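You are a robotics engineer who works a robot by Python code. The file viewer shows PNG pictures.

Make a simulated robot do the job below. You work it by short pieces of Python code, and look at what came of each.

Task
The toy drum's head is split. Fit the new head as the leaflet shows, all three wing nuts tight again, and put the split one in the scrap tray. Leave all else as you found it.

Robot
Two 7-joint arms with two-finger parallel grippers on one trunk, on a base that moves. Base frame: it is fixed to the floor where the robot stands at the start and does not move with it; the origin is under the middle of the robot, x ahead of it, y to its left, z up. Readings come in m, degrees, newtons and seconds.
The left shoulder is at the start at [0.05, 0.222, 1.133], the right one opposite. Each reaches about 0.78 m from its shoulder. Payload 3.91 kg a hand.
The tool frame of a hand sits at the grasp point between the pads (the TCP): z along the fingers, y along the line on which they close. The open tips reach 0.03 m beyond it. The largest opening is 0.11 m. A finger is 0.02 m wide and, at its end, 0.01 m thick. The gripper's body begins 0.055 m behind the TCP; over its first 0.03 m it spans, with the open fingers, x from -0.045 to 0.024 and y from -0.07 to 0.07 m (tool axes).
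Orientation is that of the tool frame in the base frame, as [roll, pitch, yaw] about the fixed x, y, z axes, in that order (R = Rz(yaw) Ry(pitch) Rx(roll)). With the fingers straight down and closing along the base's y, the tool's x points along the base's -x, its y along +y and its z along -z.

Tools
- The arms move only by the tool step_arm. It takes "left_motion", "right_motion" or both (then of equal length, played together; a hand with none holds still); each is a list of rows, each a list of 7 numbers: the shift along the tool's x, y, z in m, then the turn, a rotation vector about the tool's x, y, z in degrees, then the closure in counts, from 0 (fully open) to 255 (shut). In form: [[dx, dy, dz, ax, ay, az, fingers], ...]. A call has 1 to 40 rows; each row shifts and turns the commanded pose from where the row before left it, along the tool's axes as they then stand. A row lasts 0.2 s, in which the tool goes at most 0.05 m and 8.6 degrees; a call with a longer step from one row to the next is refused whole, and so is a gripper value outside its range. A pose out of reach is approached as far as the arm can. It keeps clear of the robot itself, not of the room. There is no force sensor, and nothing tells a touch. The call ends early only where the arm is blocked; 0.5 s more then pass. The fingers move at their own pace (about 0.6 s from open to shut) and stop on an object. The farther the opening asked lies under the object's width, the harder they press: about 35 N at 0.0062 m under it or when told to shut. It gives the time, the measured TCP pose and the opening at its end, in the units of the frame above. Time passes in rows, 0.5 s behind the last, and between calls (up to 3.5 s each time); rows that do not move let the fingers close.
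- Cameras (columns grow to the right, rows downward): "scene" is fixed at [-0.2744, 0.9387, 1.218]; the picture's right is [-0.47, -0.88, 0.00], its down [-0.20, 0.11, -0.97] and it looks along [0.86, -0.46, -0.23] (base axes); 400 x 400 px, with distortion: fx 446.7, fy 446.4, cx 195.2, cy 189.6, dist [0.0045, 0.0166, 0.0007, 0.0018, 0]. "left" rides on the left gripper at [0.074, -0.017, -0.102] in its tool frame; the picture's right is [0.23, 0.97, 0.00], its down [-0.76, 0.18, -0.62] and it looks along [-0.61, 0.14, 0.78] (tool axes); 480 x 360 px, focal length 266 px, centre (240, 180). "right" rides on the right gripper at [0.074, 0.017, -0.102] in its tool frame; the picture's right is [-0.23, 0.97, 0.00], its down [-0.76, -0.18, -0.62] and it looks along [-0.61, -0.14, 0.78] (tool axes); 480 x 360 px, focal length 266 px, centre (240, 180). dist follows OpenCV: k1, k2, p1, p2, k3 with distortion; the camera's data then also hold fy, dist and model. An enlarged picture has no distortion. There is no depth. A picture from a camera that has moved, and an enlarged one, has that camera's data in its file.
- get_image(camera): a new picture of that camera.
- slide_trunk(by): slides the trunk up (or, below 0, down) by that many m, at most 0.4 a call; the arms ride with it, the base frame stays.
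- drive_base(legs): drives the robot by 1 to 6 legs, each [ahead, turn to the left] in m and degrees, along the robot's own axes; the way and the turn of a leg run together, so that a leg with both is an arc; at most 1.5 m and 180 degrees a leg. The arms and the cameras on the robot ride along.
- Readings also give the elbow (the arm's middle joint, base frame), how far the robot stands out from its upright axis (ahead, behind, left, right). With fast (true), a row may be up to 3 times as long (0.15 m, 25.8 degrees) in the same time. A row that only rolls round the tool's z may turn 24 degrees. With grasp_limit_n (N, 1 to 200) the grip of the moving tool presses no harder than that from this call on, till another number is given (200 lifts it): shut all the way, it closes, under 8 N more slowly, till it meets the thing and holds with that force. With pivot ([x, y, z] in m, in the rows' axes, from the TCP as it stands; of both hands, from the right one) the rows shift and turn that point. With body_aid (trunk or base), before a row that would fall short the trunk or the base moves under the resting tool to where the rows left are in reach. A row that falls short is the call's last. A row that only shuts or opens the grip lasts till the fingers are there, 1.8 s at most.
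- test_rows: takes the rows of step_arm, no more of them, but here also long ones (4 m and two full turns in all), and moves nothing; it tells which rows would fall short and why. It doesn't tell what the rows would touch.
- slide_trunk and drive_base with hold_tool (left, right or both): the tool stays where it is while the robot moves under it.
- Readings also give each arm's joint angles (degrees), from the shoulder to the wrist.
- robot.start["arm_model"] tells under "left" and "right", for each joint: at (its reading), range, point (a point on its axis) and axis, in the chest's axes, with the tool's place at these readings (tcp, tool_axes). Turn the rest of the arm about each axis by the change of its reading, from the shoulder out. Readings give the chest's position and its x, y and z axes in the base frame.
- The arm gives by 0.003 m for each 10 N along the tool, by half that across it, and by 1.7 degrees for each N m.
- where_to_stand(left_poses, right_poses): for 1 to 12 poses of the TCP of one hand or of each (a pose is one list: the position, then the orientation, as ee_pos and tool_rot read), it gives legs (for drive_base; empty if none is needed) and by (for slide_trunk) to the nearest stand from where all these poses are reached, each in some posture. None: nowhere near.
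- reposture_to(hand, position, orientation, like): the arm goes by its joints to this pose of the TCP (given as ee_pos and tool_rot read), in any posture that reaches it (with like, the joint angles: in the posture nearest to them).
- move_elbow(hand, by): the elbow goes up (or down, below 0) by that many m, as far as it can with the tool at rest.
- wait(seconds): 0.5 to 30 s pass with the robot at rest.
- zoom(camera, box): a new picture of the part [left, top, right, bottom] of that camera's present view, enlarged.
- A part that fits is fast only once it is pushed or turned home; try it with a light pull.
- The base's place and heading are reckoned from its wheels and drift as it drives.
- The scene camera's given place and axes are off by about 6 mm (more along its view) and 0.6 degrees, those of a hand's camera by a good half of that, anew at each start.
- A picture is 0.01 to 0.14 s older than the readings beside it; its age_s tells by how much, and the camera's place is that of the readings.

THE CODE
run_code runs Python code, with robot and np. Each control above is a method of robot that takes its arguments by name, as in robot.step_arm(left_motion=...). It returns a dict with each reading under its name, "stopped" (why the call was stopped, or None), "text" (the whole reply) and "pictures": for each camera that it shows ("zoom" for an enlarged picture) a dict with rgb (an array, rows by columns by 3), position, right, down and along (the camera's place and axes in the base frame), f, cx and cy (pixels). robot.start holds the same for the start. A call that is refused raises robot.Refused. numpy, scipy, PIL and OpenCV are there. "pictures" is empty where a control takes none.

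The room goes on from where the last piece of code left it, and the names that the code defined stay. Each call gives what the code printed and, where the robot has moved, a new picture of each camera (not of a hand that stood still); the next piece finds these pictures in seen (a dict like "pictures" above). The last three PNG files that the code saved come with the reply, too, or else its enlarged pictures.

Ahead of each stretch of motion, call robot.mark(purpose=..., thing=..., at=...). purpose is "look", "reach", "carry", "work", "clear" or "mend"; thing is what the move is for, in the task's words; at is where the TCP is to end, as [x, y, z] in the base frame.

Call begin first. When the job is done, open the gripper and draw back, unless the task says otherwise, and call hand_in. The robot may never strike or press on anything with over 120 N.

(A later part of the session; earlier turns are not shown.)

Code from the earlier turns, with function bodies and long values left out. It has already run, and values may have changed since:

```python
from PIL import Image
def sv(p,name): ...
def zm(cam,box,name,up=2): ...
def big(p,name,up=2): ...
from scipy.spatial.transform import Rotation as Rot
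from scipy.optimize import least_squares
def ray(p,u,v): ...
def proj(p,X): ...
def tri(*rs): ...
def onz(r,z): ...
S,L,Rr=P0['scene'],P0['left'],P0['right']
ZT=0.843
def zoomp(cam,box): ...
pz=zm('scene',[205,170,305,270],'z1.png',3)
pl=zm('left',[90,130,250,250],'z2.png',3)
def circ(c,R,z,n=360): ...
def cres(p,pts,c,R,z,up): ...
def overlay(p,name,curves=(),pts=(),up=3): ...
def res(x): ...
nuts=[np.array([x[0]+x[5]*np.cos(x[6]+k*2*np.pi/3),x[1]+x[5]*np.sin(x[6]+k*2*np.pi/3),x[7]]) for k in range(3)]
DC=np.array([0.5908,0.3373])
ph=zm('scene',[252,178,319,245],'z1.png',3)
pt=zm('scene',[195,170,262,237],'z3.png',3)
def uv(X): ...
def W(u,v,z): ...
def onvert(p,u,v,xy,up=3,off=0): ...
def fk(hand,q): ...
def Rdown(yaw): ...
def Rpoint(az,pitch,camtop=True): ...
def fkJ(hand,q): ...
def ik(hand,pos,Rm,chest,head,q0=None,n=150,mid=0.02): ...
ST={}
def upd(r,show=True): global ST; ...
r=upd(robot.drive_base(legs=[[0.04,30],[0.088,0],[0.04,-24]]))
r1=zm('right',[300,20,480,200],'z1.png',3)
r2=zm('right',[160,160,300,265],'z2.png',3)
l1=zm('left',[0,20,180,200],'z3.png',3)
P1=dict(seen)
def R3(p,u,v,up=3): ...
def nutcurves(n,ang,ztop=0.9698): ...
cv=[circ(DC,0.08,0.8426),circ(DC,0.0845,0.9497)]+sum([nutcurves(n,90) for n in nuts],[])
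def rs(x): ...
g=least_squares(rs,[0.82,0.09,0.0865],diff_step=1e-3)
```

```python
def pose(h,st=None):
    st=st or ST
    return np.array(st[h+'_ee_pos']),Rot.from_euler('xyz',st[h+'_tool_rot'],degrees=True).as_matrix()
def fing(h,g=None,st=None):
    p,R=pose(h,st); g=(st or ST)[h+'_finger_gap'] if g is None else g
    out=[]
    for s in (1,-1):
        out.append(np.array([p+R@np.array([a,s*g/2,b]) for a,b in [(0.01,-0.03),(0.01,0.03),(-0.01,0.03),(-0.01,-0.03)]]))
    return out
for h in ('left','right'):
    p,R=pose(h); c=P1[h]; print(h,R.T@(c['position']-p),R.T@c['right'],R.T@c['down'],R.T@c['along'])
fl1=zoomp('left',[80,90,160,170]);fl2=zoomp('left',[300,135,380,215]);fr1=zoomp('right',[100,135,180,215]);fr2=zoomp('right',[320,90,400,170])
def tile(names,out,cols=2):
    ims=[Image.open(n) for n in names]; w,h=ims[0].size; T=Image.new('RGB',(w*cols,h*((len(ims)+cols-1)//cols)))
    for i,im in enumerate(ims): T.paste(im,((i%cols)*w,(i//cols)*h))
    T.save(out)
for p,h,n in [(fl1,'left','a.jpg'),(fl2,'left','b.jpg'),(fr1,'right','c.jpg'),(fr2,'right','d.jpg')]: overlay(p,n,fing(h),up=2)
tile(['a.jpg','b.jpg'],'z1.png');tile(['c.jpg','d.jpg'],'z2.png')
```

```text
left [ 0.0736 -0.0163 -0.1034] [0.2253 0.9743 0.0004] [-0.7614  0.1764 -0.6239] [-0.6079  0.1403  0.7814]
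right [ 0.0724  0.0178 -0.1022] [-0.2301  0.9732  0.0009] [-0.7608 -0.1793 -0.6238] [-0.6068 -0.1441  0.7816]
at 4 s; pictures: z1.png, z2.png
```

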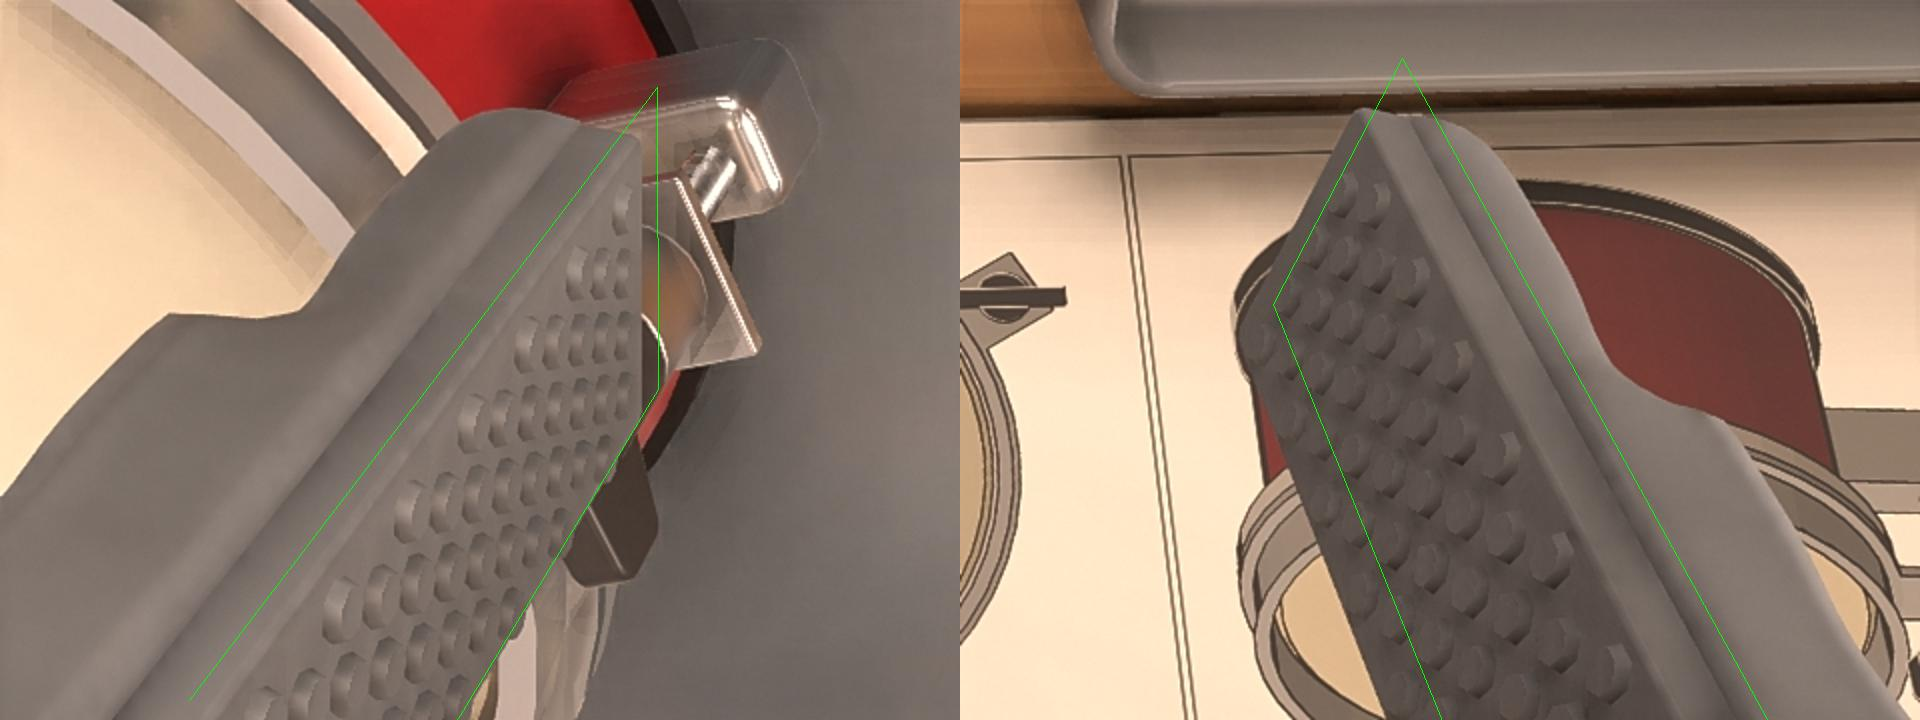

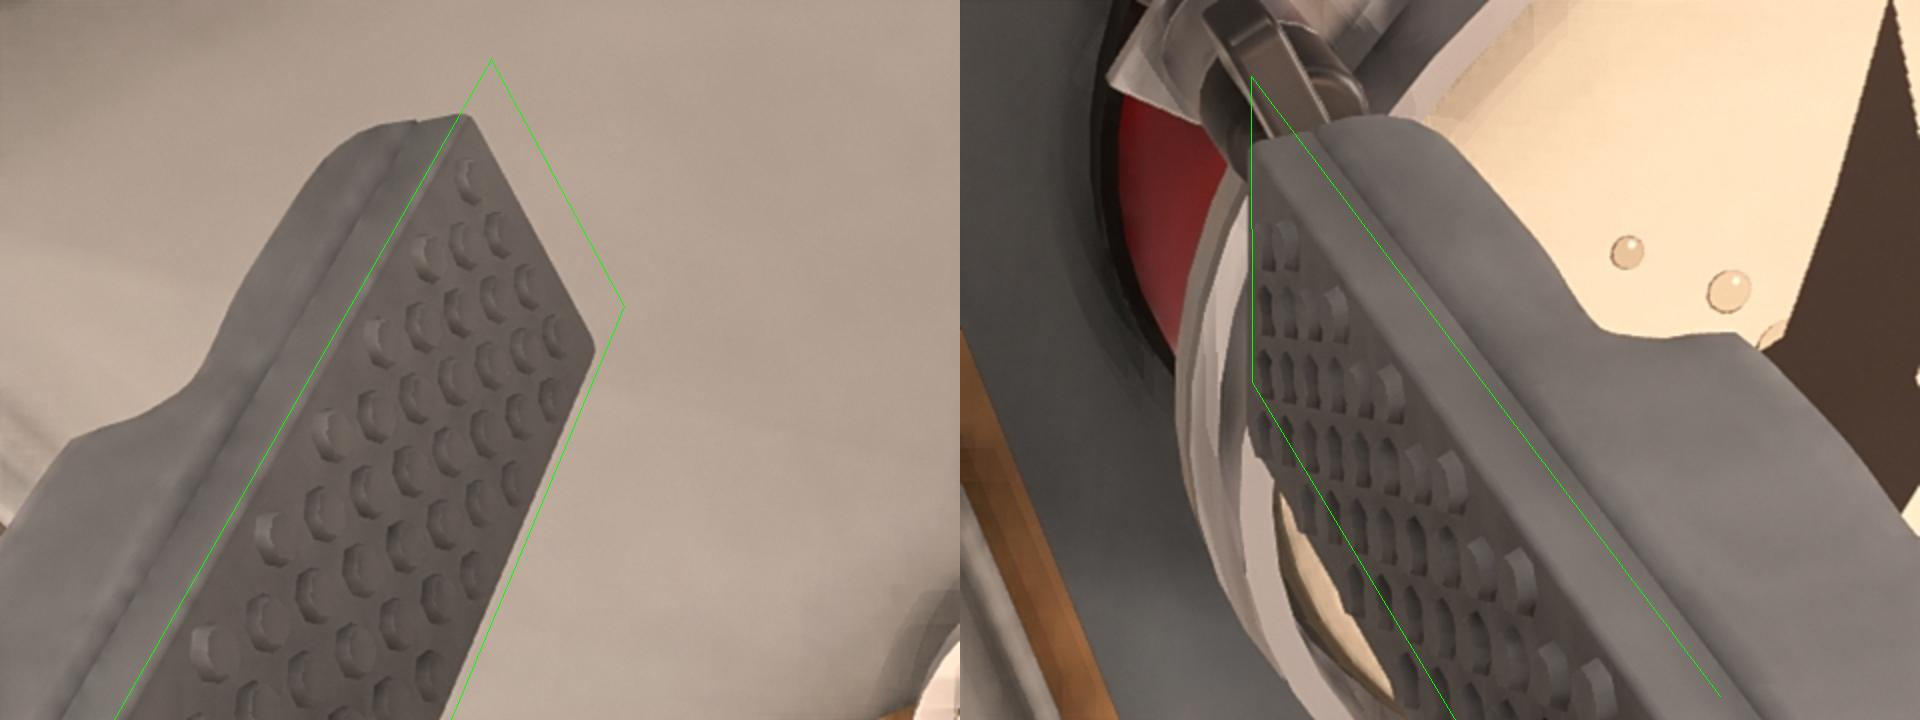

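```python
def nominal(h):
    s=-1 if h=='left' else 1
    # mean of the given mounts
    al=np.array([-0.6073,-s*0.1422,0.7815]);al/=np.linalg.norm(al)
    rt=np.array([-s*0.2277,0.9737,0]);rt-=al*(rt@al);rt/=np.linalg.norm(rt)
    return np.array([0.0735,s*0.017,-0.1025]),np.stack([rt,np.cross(al,rt),al],1)
CAL={'left':np.zeros(6),'right':np.zeros(6)}
def campose(h,p,R,cal=None):
    cal=CAL[h] if cal is None else cal
    t,M=nominal(h); M=Rot.from_rotvec(cal[3:]).as_matrix()@M; t=t+cal[:3]
    M=R@M
    return dict(position=p+R@t,right=M[:,0],down=M[:,1],along=M[:,2])
def fix(pic,h,pR=None,cal=None):
    p,R=pR if pR is not None else pose(h)
    q=dict(pic); q.update(campose(h,p,R,cal)); q['tool']=(p.copy(),R.copy()); q['hand']=h; return q
FO={'left':[(fl1,-1,1,(640,137)),(fl1,-1,-1,(641,425)),(fl2,1,1,(403,106)),(fl2,1,-1,(277,345))],
    'right':[(fr1,-1,1,(468,111)),(fr1,-1,-1,(597,350)),(fr2,1,1,(291,144)),(fr2,1,-1,(288,432))]}
I0=(np.zeros(3),np.eye(3))
def fres(h,cal,geo):
    r=[]
    for pic,sy,sx,q in FO[h]:
        r+=list((proj(fix(pic,h,I0,cal),[sx*geo[0],sy*geo[1],geo[2]])[0]*2-q)/3)
    return r
def rs(x):
    return np.r_[fres('left',x[:6],x[12:]),fres('right',x[6:12],x[12:]),x[:3]/0.002,x[3:6]/0.004,x[6:9]/0.002,x[9:12]/0.004,(x[12:]-[0.01,0.055,0.03])/0.0005]
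g=least_squares(rs,np.r_[np.zeros(12),0.01,0.055,0.03]);print(g.x,g.fun.round(1))
CAL['left']=g.x[:6].copy();CAL['right']=g.x[6:12].copy();GEO=g.x[12:]
r1c=fix(r1,'right');l1c=fix(l1,'left');r2c=fix(r2,'right')
for a,b in [((1021,411),(187,456)),((1130,460),(349,568)),((845,588),(43,587))]:
    print(tri(R3(r1c,*a),R3(l1c,*b)), onz(R3(r1c,*a),0.9385), onz(R3(l1c,*b),0.9385))
```

```text
[ 0.0032  0.0012 -0.0012  0.0007  0.0022 -0.0036  0.0005  0.0014  0.0036 -0.0005  0.0001 -0.0042  0.0097  0.0551  0.0299] [-0.1  0.4 -0.3 -0.2 -0.4  0.9  0.9 -1.3 -0.  -0.1  0.6  0.3 -0.6 -1.3  0.2  1.2  1.6  0.6 -0.6  0.2  0.6 -0.9  0.2  0.7  1.8 -0.1  0.  -1.1 -0.6
  0.1 -0.3]
(array([0.5302, 0.3368, 0.9465]), [0.0009, 0.0009]) [0.5327 0.3412 0.9385] [0.5362 0.3316 0.9385]
(array([0.5418, 0.3589, 0.9468]), [0.0007, 0.0007]) [0.5449 0.3641 0.9385] [0.5482 0.3543 0.9385]
(array([0.5615, 0.3123, 0.9467]), [0.0008, 0.0008]) [0.5651 0.3162 0.9385] [0.5686 0.3061 0.9385]
at 4 s; pictures: none, as the robot has not moved
```

```python
hr=[(690,490),(800,383),(900,312),(1000,262),(1100,225),(1200,207),(1300,212),(1400,255),(1400,740),(1300,830),(1200,903),(700,955),(620,860)]
hl=[(0,231),(100,245),(200,275),(300,318),(400,372),(500,445),(600,540),(756,860),(735,970),(700,1020),(640,1070)]
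fr=[(920,105),(800,127),(700,180),(600,265),(1050,135),(487,520)]
fl_=[(380,110),(500,125),(600,165),(700,240),(800,350),(250,140)]
def rs(x):
    c=x[:2]
    return np.array(cres(r1c,hr,c,x[2],x[3],3)+cres(l1c,hl,c,x[2],x[3],3)+cres(r1c,fr,c,x[2]*0.08/0.0845,x[4],3)+cres(l1c,fl_,c,x[2]*0.08/0.0845,x[4],3))
g=least_squares(rs,[0.58,0.345,0.083,0.955,0.85],diff_step=1e-3,loss='soft_l1',f_scale=3);print(g.x,g.fun.round(0))
for nm,p,h_,f_ in (('r',r1c,hr,fr),('l',l1c,hl,fl_)):
    g1=least_squares(lambda x:np.array(cres(p,h_,x[:2],0.0845,x[2],3)+cres(p,f_,x[:2],0.08,x[2]-0.107,3)),[0.58,0.345,0.955],diff_step=1e-3,loss='soft_l1',f_scale=3);print(nm,g1.x,g1.fun.round(0))
c=g.x[:2];k=g.x[2]/0.0845
n2=[np.r_[c+0.0996*k*np.array([np.cos(np.radians(a)),np.sin(np.radians(a))]),g.x[3]+0.02] for a in (120,240,0)];print(n2)
cv=[circ(c,0.08*k,g.x[4]),circ(c,g.x[2],g.x[3])]+sum([nutcurves(n,30,n[2]) for n in n2],[])
overlay(r1c,'z1.png',cv);overlay(l1c,'z2.png',cv)
```

```text
[0.5775 0.3453 0.0818 0.9571 0.8523] [ 7.  4.  4.  4.  8. 11. 10.  1.  2.  7.  3.  1.  5.  3.  2.  4.  5.  4.  6.  5.  2.  5.  4.  5.  7.  7.  2.  1.  5.  1.  4.  1.  1.  8. 11.  6.]
r [0.5819 0.3508 0.9479] [2. 3. 3. 3. 1. 3. 2. 8. 2. 3. 1. 5. 4. 2. 2. 1. 2. 1. 0.]
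l [0.5839 0.341  0.9507] [1. 2. 1. 2. 1. 2. 3. 1. 3. 1. 1. 1. 3. 4. 4. 7. 5.]
[array([0.5293, 0.4288, 0.9771]), array([0.5293, 0.2618, 0.9771]), array([0.6739, 0.3453, 0.9771])]
at 4 s; pictures: z1.png, z2.png
```

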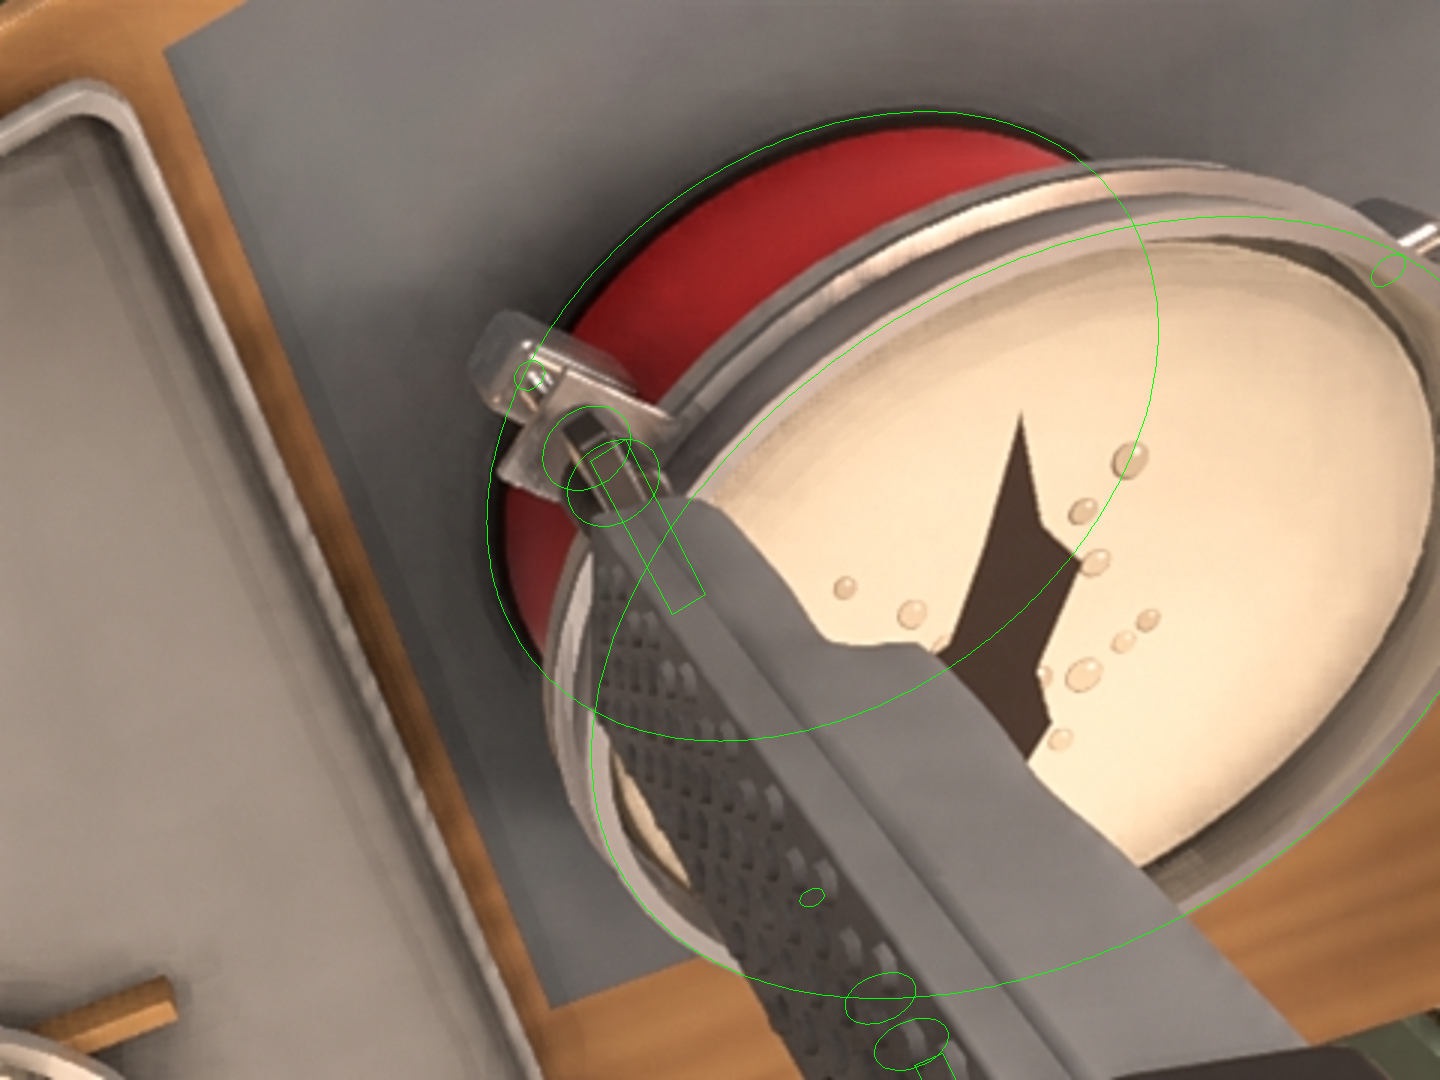

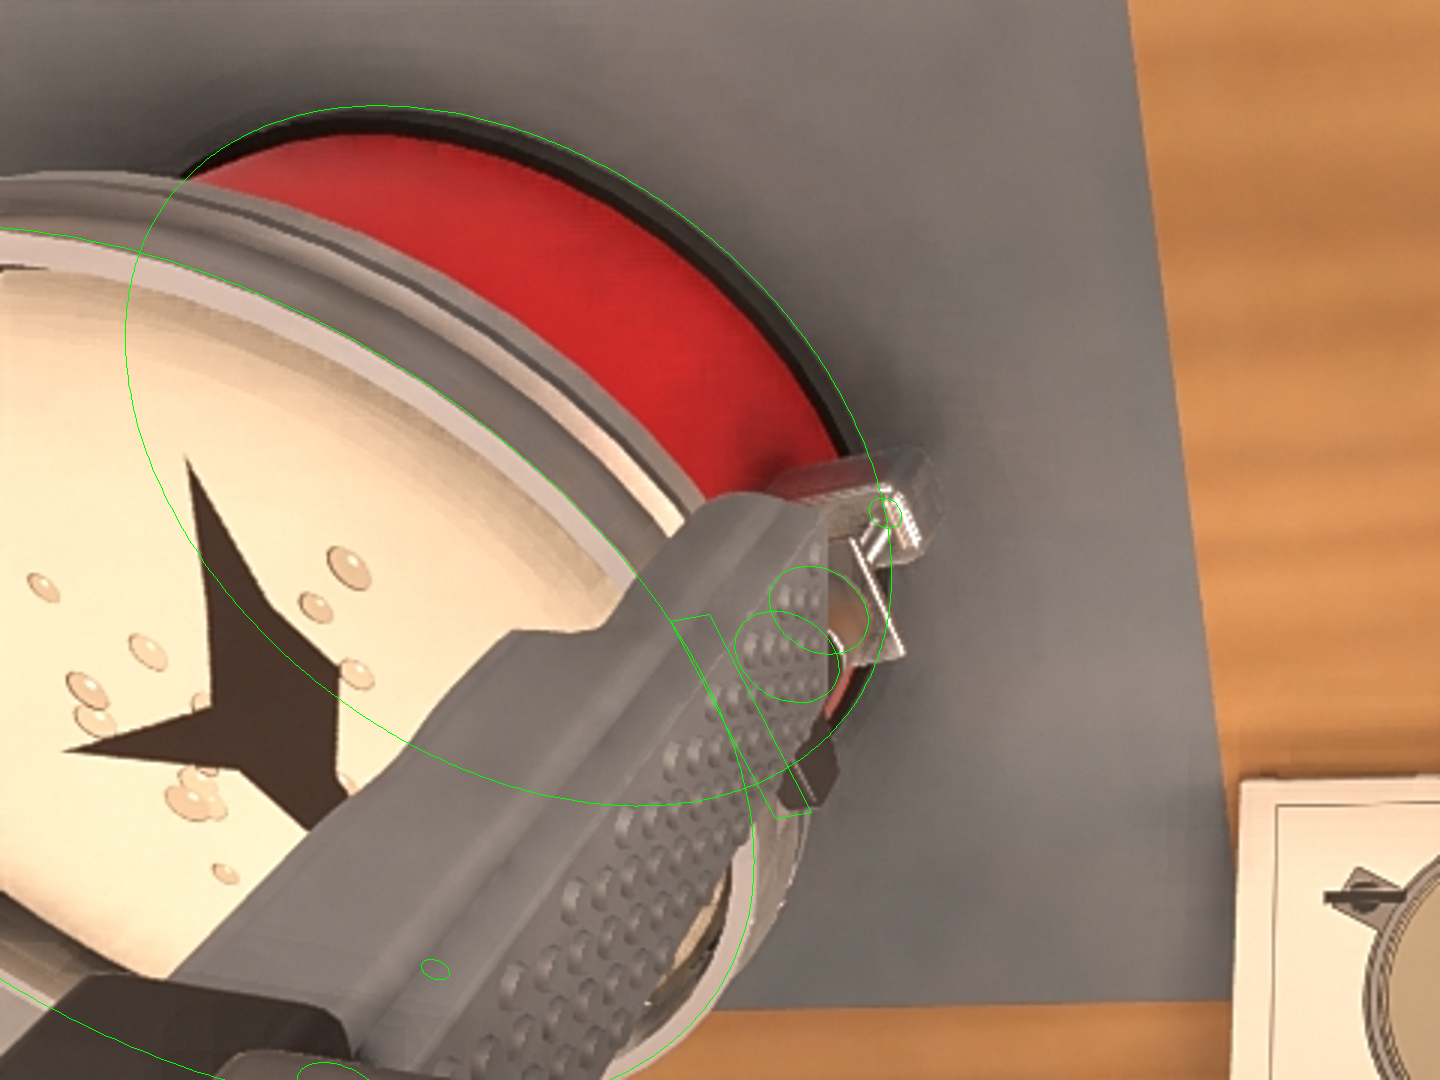

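```python
def chest_now(): return np.array(ST['chest position']), ST['robot x, y, heading'][2]
def eul(R): return [float(a) for a in Rot.from_matrix(R).as_euler('xyz',degrees=True)]
def dirv(a): return np.array([np.cos(np.radians(a)),np.sin(np.radians(a)),0.])
def jpath(h,q1,n=11):
    ch,hd=chest_now(); Rz=Rot.from_euler('z',hd,degrees=True).as_matrix(); q0=np.array(ST[h+'_joint angles'])
    for s in np.linspace(0,1,n):
        T,R,pts,_=fkJ(h,q0+(q1-q0)*s); T=Rz@T+ch; R=Rz@R
        print(round(s,1),'tip',(T+0.03*R[:,2]).round(3),'cam',(T+R@[0.074,0,-0.102]).round(3),'wrist',(Rz@pts[5]+ch).round(3),'elb',(Rz@pts[3]+ch).round(3))
DC1=np.array([0.580,0.346,0.])
Rl=Rpoint(60,22)
tipB=DC1+0.088*dirv(240)+[0,0,0.893]
preB=tipB-0.03*Rl[:,2]-0.05*Rl[:,2]
ch,hd=chest_now()
qr,e,el=ik('right',preB,Rl,ch,hd,[60,20,-90,111,5,-45,-115],mid=0);print(preB,qr,e,el);jpath('right',qr)
preA=np.array([0.531,0.428,0.975+0.03+0.035])
ql,e,el=ik('left',preA,Rdown(30),ch,hd,[88,66,-78,106,92,-100,-115],mid=0);print(ql,e,el);jpath('left',ql)
```

```text
[0.4989 0.2056 0.923 ] [  57.   25.  -92.  125.   -0.  -52. -115.] 0.0 [ 0.471 -0.229  0.983]
0.0 tip [0.483 0.156 1.103] cam [0.409 0.149 1.235] wrist [0.483 0.157 1.323] elb [ 0.508 -0.114  1.225]
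0.1 tip [0.443 0.194 1.076] cam [0.403 0.154 1.216] wrist [0.494 0.15  1.286] elb [ 0.516 -0.125  1.2  ]
0.2 tip [0.404 0.228 1.07 ] cam [0.396 0.157 1.204] wrist [0.502 0.143 1.248] elb [ 0.522 -0.135  1.174]
0.3 tip [0.376 0.257 1.08 ] cam [0.394 0.161 1.195] wrist [0.505 0.135 1.21 ] elb [ 0.525 -0.147  1.147]
0.4 tip [0.366 0.28  1.097] cam [0.396 0.164 1.189] wrist [0.503 0.125 1.172] elb [ 0.524 -0.158  1.121]
0.5 tip [0.377 0.298 1.111] cam [0.404 0.166 1.181] wrist [0.497 0.115 1.135] elb [ 0.522 -0.17   1.095]
0.6 tip [0.406 0.308 1.112] cam [0.418 0.168 1.167] wrist [0.486 0.104 1.101] elb [ 0.516 -0.182  1.07 ]
0.7 tip [0.445 0.309 1.091] cam [0.435 0.168 1.146] wrist [0.472 0.092 1.068] elb [ 0.508 -0.194  1.046]
0.8 tip [0.482 0.297 1.046] cam [0.451 0.165 1.114] wrist [0.454 0.079 1.039] elb [ 0.497 -0.206  1.023]
0.9 tip [0.507 0.27  0.981] cam [0.463 0.158 1.073] wrist [0.433 0.065 1.013] elb [ 0.484 -0.219  1.002]
1.0 tip [0.51  0.226 0.905] cam [0.465 0.146 1.025] wrist [0.409 0.051 0.991] elb [ 0.47  -0.231  0.982]
[  93.   65.  -75.  105.   96. -106. -115.] 0.0 [0.293 0.569 1.147]
0.0 tip [0.454 0.512 1.053] cam [0.38  0.504 1.184] wrist [0.454 0.511 1.273] elb [0.173 0.572 1.239]
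0.1 tip [0.444 0.525 1.042] cam [0.368 0.537 1.172] wrist [0.44  0.535 1.262] elb [0.159 0.579 1.217]
0.2 tip [0.44  0.53  1.029] cam [0.365 0.564 1.156] wrist [0.433 0.551 1.247] elb [0.152 0.584 1.193]
0.3 tip [0.441 0.528 1.014] cam [0.372 0.584 1.137] wrist [0.433 0.559 1.232] elb [0.153 0.588 1.169]
0.4 tip [0.448 0.519 1.001] cam [0.391 0.595 1.119] wrist [0.44  0.559 1.217] elb [0.161 0.59  1.147]
0.5 tip [0.459 0.505 0.992] cam [0.42  0.596 1.106] wrist [0.452 0.552 1.206] elb [0.176 0.591 1.13 ]
0.6 tip [0.473 0.488 0.986] cam [0.456 0.588 1.099] wrist [0.468 0.537 1.201] elb [0.197 0.59  1.119]
0.7 tip [0.489 0.47  0.985] cam [0.496 0.569 1.1  ] wrist [0.487 0.515 1.201] elb [0.221 0.588 1.114]
0.8 tip [0.505 0.452 0.99 ] cam [0.535 0.541 1.109] wrist [0.504 0.489 1.207] elb [0.246 0.583 1.117]
0.9 tip [0.52  0.437 0.998] cam [0.569 0.504 1.124] wrist [0.519 0.459 1.217] elb [0.271 0.577 1.128]
1.0 tip [0.533 0.425 1.012] cam [0.596 0.463 1.144] wrist [0.531 0.427 1.232] elb [0.294 0.568 1.147]
at 4 s; pictures: none, as the robot has not moved
```

```python
preB=tipB-0.11*Rl[:,2]+[0,0,0.01]
qr,e,el=ik('right',preB,Rl,ch,hd,[60,22,-92,125,0,-52,-115],mid=0);print(preB,qr,e,el)
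robot.mark(purpose='reach',thing='toy drum',at=[float(a) for a in tipB-0.03*Rl[:,2]])
r=upd(robot.reposture_to(hand='right',position=[float(a) for a in preB],orientation=eul(Rl),like=[float(a) for a in qr]))
CMD={'right':[preB.copy(),Rl.copy()],'left':list(pose('left'))}
GR={'left':0,'right':0}
```

```text
[0.485  0.1815 0.9442] [  60.   29.  -92.  132.    1.  -55. -114.] 0.0 [ 0.472 -0.249  0.998]
t 8.2 stopped None
  left [0.4575, 0.5105, 1.0808] [180.0, 0.0, -174.1] gap 0.11 q [-2.4, 109.9, 15.1, 107.8, 112.8, -95.1, 22.0] elb [0.175, 0.573, 1.2367]
  right [0.4846, 0.1819, 0.9439] [179.4, -68.2, 60.5] gap 0.11 q [60.8, 28.4, -92.6, 132.3, 1.0, -55.1, -113.5] elb [0.4727, -0.2499, 0.9971]
at 8 s; pictures: scene, right
```

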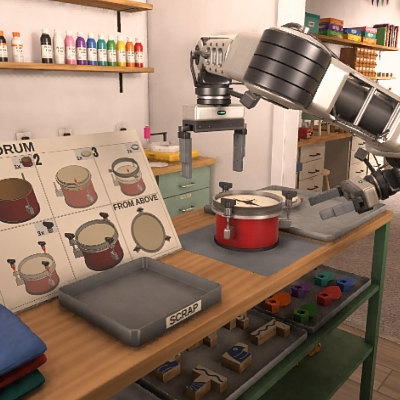

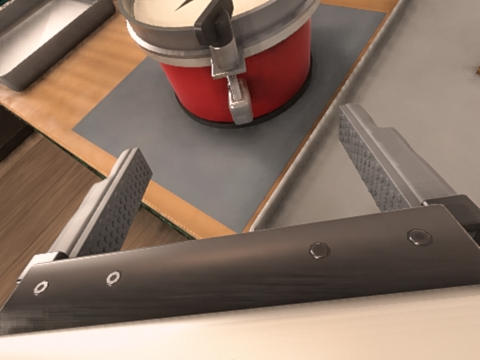

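```python
r3=fix(zm('right',[140,0,320,135],'z1.png',3),'right')
s3=zm('scene',[270,165,370,265],'z2.png',3)
r3f=fix(seen['right'],'right');big(r3f,'z3.png',3)
print(r3['position'],seen['right']['position'])
```

```text
[0.4679 0.1172 1.0494] [0.4666 0.1152 1.0515]
at 8 s; pictures: z1.png, z2.png, z3.png
```

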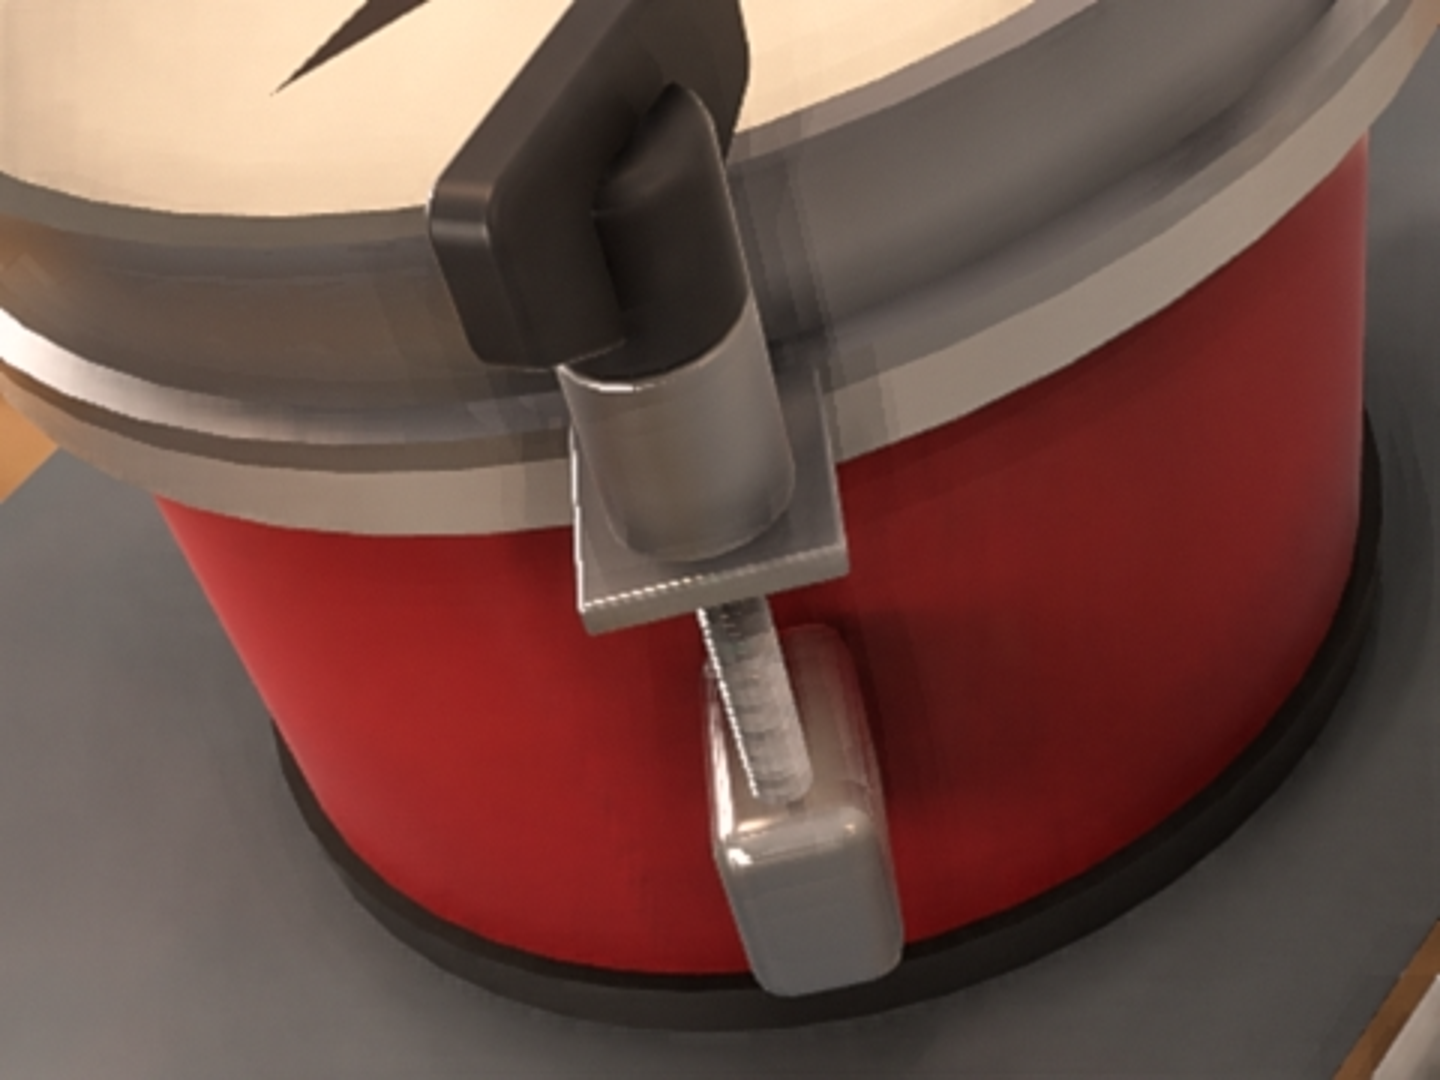

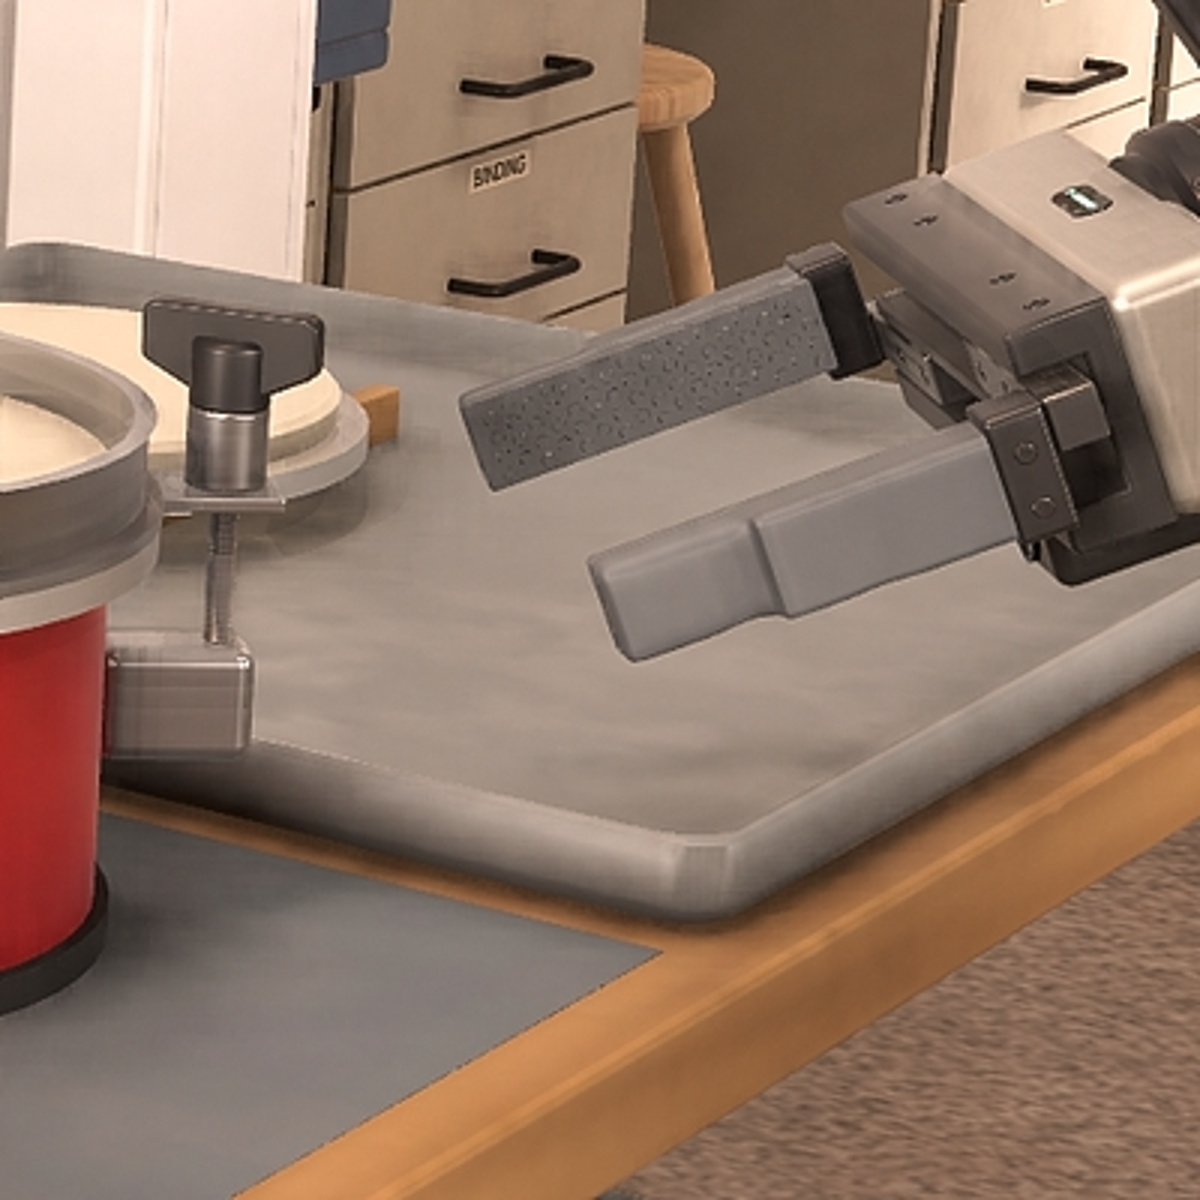

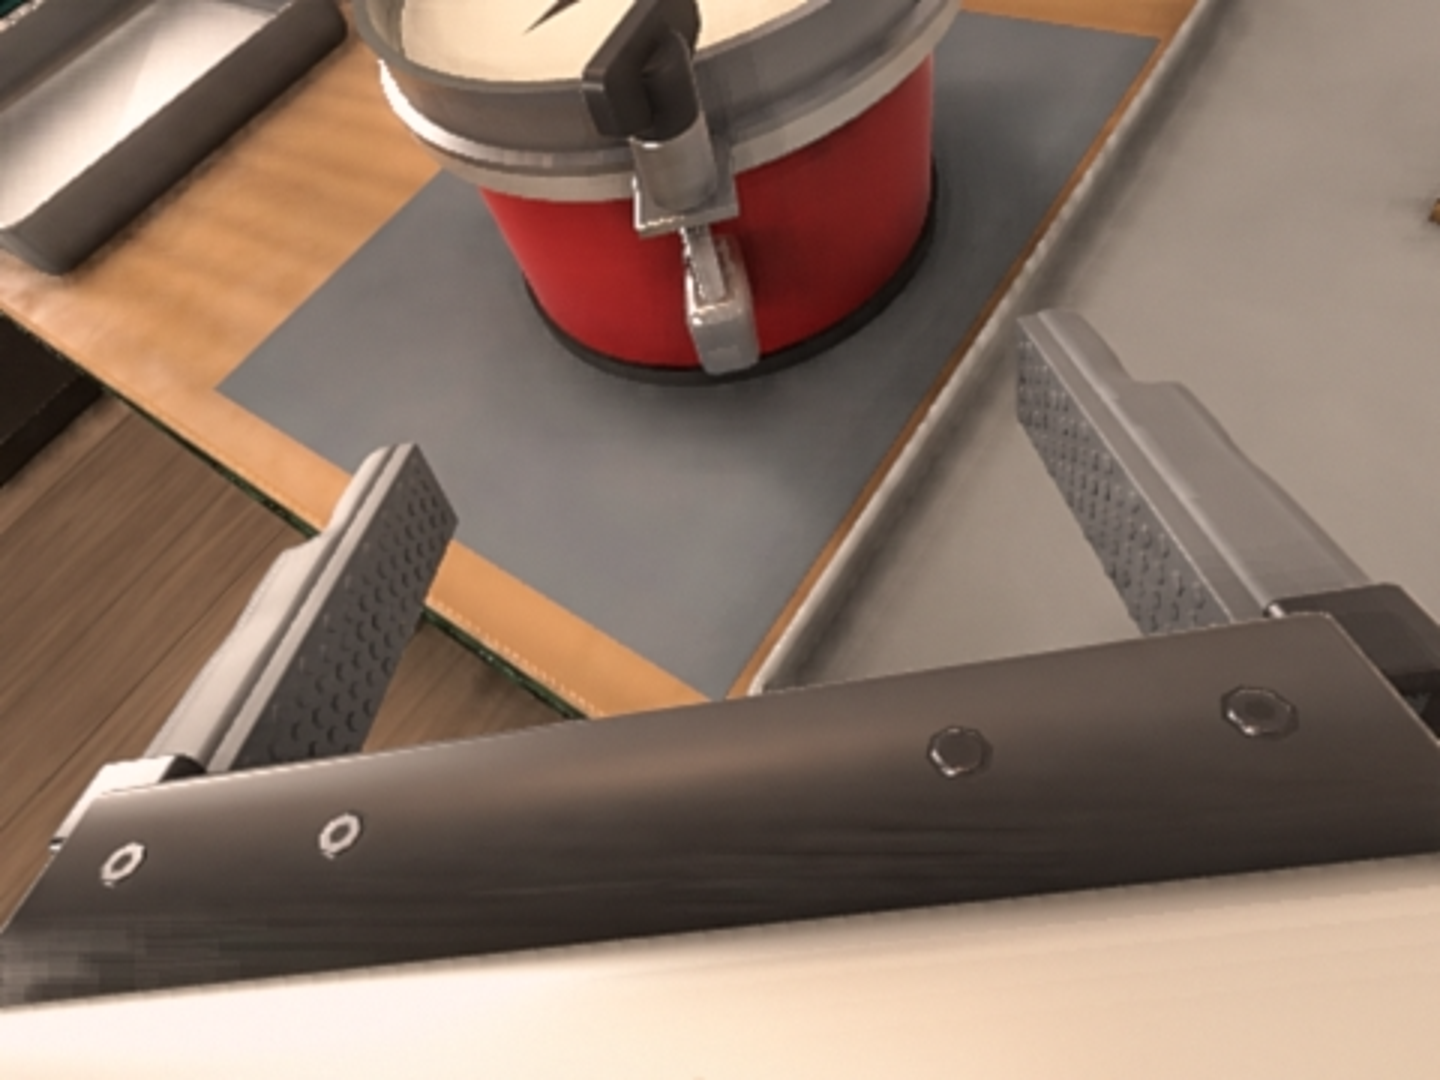

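```python
from scipy.sparse import lil_matrix
POSES={}   # key -> (hand,p,R)
def regpose(key,h,st=None): p,R=pose(h,st); POSES[key]=(h,p.copy(),R.copy())
POSES['L0']=('left',)+pose('left',robot.start); POSES['L1']=('left',)+l1c['tool']; POSES['R1']=('right',)+r1c['tool']; POSES['R3']=('right',)+r3['tool']
OBS=[]  # (pic, posekey or 'S', point, u, v, sigma) in picture pixels
def ob(pic,key,name,u,v,up=3,s=2.5): OBS.append((pic,key,name,u/up,v/up,s/up))
for a in [(r1,'R1',1021,411),(l1,'L1',187,456),(r3,'R3',272,95),(pz,'S',682,435)]: ob(a[0],a[1],'crack',*a[2:])
ob(r1,'R1','d1',1130,460);ob(l1,'L1','d1',349,568);ob(pz,'S','d1',556,437)
ob(r1,'R1','d2',845,588);ob(l1,'L1','d2',43,587);ob(pz,'S','d2',693,384)
ob(r3,'R3','tBl',582,606);ob(r1,'R1','tBl',568,365,s=4);ob(ph,'S','tBl',745,514)
ob(r3,'R3','tBr',846,541);ob(r1,'R1','tBr',498,473,s=4)
ob(r3,'R3','sB',783,785,s=4);ob(ph,'S','sB',645,723)
ob(l1,'L1','tAn',852,538,s=4);ob(pt,'S','tAn',637,834);ob(pl,'L0','tAn',1181,728,s=4)
ob(l1,'L1','tAf',903,655,s=4);ob(pt,'S','tAf',477,811);ob(pl,'L0','tAf',1226,826,s=4)
ob(S,'S','mNL',802,829);ob(L,'L0','mNL',721,267);ob(r3f,'R3','mNL',215,389)
ob(s3,'S','mNR',661,952);ob(L,'L0','mNR',165,332);ob(r1,'R1','mNR',163,52)
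ob(r1,'R1','mFR',553,1006);ob(r3f,'R3','mFR',1161,38)
ob(r2,'R1','slat',137,655,s=4);ob(ph,'S','slat',917,347)
FOBS=[(s3,'R3',[0.0097,0.0551,0.0299],459/3,398/3,1.0),(s3,'R3',[-0.0097,0.0551,0.0299],495/3,492/3,1.0)]  # tool points seen by the scene camera
SCAL=np.zeros(6)
def scam(pic,cal=None):
    cal=SCAL if cal is None else cal
    Q=Rot.from_rotvec(cal[3:]).as_matrix(); q=dict(pic)
    q.update(position=S['position']+cal[:3],right=Q@S['right'],down=Q@S['down'],along=Q@S['along']); return q
PT={}
def BA(verbose=True):
    global SCAL,GEO,PT,PADJ
    keys=list(POSES); names=sorted({o[2] for o in OBS})
    def init(n):
        if n in PT: return PT[n]
        return tri(*[ray(scam(o[0]) if o[1]=='S' else fix(o[0],POSES[o[1]][0],POSES[o[1]][1:]),o[3],o[4]) for o in OBS if o[2]==n])[0]
    x0=np.r_[CAL['left'],CAL['right'],SCAL,GEO,np.zeros(6*len(keys)),np.concatenate([init(n) for n in names])]
    def un(x):
        ps={}
        for i,k in enumerate(keys):
            d=x[21+6*i:27+6*i]; h,p,R=POSES[k]; ps[k]=(p+d[:3],Rot.from_rotvec(d[3:]).as_matrix()@R)
        X=x[21+6*len(keys):].reshape(-1,3); return ps,dict(zip(names,X))
    def rs(x):
        cal={'left':x[:6],'right':x[6:12]}; ps,X=un(x); r=[]
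        cams={k:campose(POSES[k][0],*ps[k],cal[POSES[k][0]]) for k in keys}; sc_=scam({},x[12:18]); cams['S']=sc_
        for pic,k,n,u,v,s in OBS: r+=list((proj({**pic,**cams[k]},X[n])[0]-(u,v))/s)
        for pic,k,t,u,v,s in FOBS: r+=list((proj({**pic,**sc_},ps[k][0]+ps[k][1]@np.array(t))[0]-(u,v))/s)
        r+=fres('left',x[:6],x[18:21])+fres('right',x[6:12],x[18:21])
        r+=list(np.r_[x[:3]/0.0025,x[3:6]/0.004,x[6:9]/0.0025,x[9:12]/0.004,x[12:15]/0.006,x[15:18]/0.008,(x[18:21]-[0.01,0.055,0.03])/0.0005])
        for i,k in enumerate(keys):
            d=x[21+6*i:27+6*i]; r+=list(d/([0.004,0.004,0.0005,0.001,0.001,0.01] if k=='L0' else [0.0005]*3+[0.0015]*3))
        return np.array(r)
    g=least_squares(rs,x0,x_scale=0.001,loss='soft_l1',f_scale=2)
    x=g.x; CAL['left']=x[:6].copy();CAL['right']=x[6:12].copy();SCAL=x[12:18].copy();GEO=x[18:21].copy(); PADJ,PT=un(x)
    if verbose:
        print('L',CAL['left'],'R',CAL['right'],'S',SCAL,'geo',GEO,'cost',g.cost)
        for i,o in enumerate(OBS):
            if np.abs(g.fun[2*i:2*i+2]).max()>2: print('  res',o[1],o[2],g.fun[2*i:2*i+2].round(1))
        print('  fobs',g.fun[2*len(OBS):2*len(OBS)+2*len(FOBS)].round(1))
        for n in names: print(n,PT[n])
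BA()
```

```text
L [ 0.0028  0.0012 -0.0014 -0.      0.0048 -0.0032] R [ 0.0004  0.0018  0.0037  0.0012 -0.0001 -0.0021] S [ 0.002  -0.0025 -0.0021 -0.0036 -0.0014  0.0004] geo [0.0097 0.055  0.0298] cost 18.726931652634985
  fobs [ 1.9  2.1 -0.2 -1.1]
crack [0.5305 0.3364 0.9456]
d1 [0.5423 0.3584 0.9458]
d2 [0.5619 0.3117 0.9459]
mFR [0.7491 0.2985 0.8497]
mNL [0.3841 0.4264 0.8499]
mNR [0.4705 0.1932 0.8491]
sB [0.5292 0.26   0.9071]
slat [ 0.7882 -0.0162  0.869 ]
tAf [0.5337 0.4427 0.9381]
tAn [0.5142 0.4319 0.9388]
tBl [0.5153 0.2567 0.939 ]
tBr [0.5339 0.2454 0.9397]
at 8 s; pictures: none, as the robot has not moved
```

```python
def cam(pic,key): return scam(pic) if key=='S' else fix(pic,POSES[key][0],PADJ.get(key,POSES[key][1:]))
pzc,ptc,phc=cam(pz,'S'),cam(pt,'S'),cam(ph,'S'); r1c,l1c,r3c,r2c=cam(r1,'R1'),cam(l1,'L1'),cam(r3,'R3'),cam(r2,'R1')
def res(x):
    c=x[:2];Rb,Rh,zh,Rs,a0,zn,zt=x[2:]
    r=cres(pzc,[(108,850),(540,985),(750,958),(886,872)],c,Rb,zt,3)+cres(pzc,[(90,330),(450,241),(934,357),(560,449),(750,438)],c,Rh,zh,3)
    r+=cres(r1c,hr,c,Rh,zh,3)+cres(l1c,hl,c,Rh,zh,3)+cres(r1c,fr,c,Rb,zt,3)+cres(l1c,fl_,c,Rb,zt,3)
    r+=cres(r3c,[(660,1030),(500,1005),(1000,985),(1200,860),(1340,660)],c,Rb,zt,3)
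    for k,q in enumerate([(280,343),(1012,248),(248,148)]):
        a=a0+k*2*np.pi/3; r+=list(proj(pzc,[c[0]+Rs*np.cos(a),c[1]+Rs*np.sin(a),zn])[0]*3-q)
    a=a0+2*np.pi/3; r+=list((c+Rs*np.array([np.cos(a),np.sin(a)])-PT['sB'][:2])/0.0001)
    return np.array(r)
f=least_squares(res,[0.578,0.345,0.079,0.083,0.957,0.098,2.09,0.977,0.85],diff_step=1e-3,loss='soft_l1',f_scale=3);x=f.x;print(x,np.degrees(x[6]),f.fun.round(0))
DC1=np.r_[x[:2],0];RS=x[5];A0=np.degrees(x[6]);ZN=x[7];ZT=x[8]
NUT={n:DC1+RS*dirv(A0+120*k)+[0,0,ZN] for k,n in enumerate('ABC')};print(NUT)
A,B=NUT['A'],NUT['B']
for nm,(u,v),off in [('top',(596,516),0),('hubtop',(585,575),0.005),('hub/barrel',(592,688),0.008),('barrel bottom',(590,815),0.008),('lugtop',(585,1053),0.003)]:
    print(nm,onvert(ptc,u,v,A,off=off)[2].round(4))
print('lugbot',onvert(phc,600,903,B,off=0.007)[2], 'lug end',np.linalg.norm(onvert(phc,697,830,B,off=0.004)[:2]-DC1[:2]),'shell',np.linalg.norm(onvert(phc,474,900,DC1)[:2]-DC1[:2]))
for nm,(u,v),R in [('hoop top',(930,669),x[3]),('flange top',(930,808),x[3]+0.0025),('flange bot',(930,829),x[3]+0.0025),('ring bot',(930,882),x[3]+0.0025)]:
    print(nm,onvert(ptc,u,v,DC1,off=R)[2].round(4))
cv=[circ(DC1,x[2],ZT),circ(DC1,x[3],x[4])]+sum([nutcurves(n,30,n[2]) for n in NUT.values()],[])
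overlay(r3c,'z1.png',cv)
```

```text
[0.5782 0.3447 0.0776 0.0822 0.9557 0.0979 2.0904 0.9751 0.8498] 119.76973265465392 [ 4.  1.  4.  2.  4.  2.  2.  1.  2.  2.  3.  3.  3.  2.  4.  4.  6.  1.  3.  1.  3.  6.  1.  2.  1.  3.  2.  4.  4.  1.  3.  1.  1.  2.  1.  3.  5.
  2.  2.  1.  3.  3.  6.  9.  0.  0.  9.  7.  5. 22. -3.  2.  1. -0.  4.  1. -3.  2.]
{'A': array([0.5296, 0.4297, 0.9751]), 'B': array([0.5289, 0.2601, 0.9751]), 'C': array([0.6761, 0.3443, 0.9751])}
top 0.9749
hubtop 0.9687
hub/barrel 0.9553
barrel bottom 0.9392
lugtop 0.9071
lugbot 0.8837931315439119 lug end 0.10477205685619556 shell 0.07551514100003395
hoop top 0.9553
flange top 0.9383
flange bot 0.9356
ring bot 0.9288
at 8 s; pictures: z1.png
```

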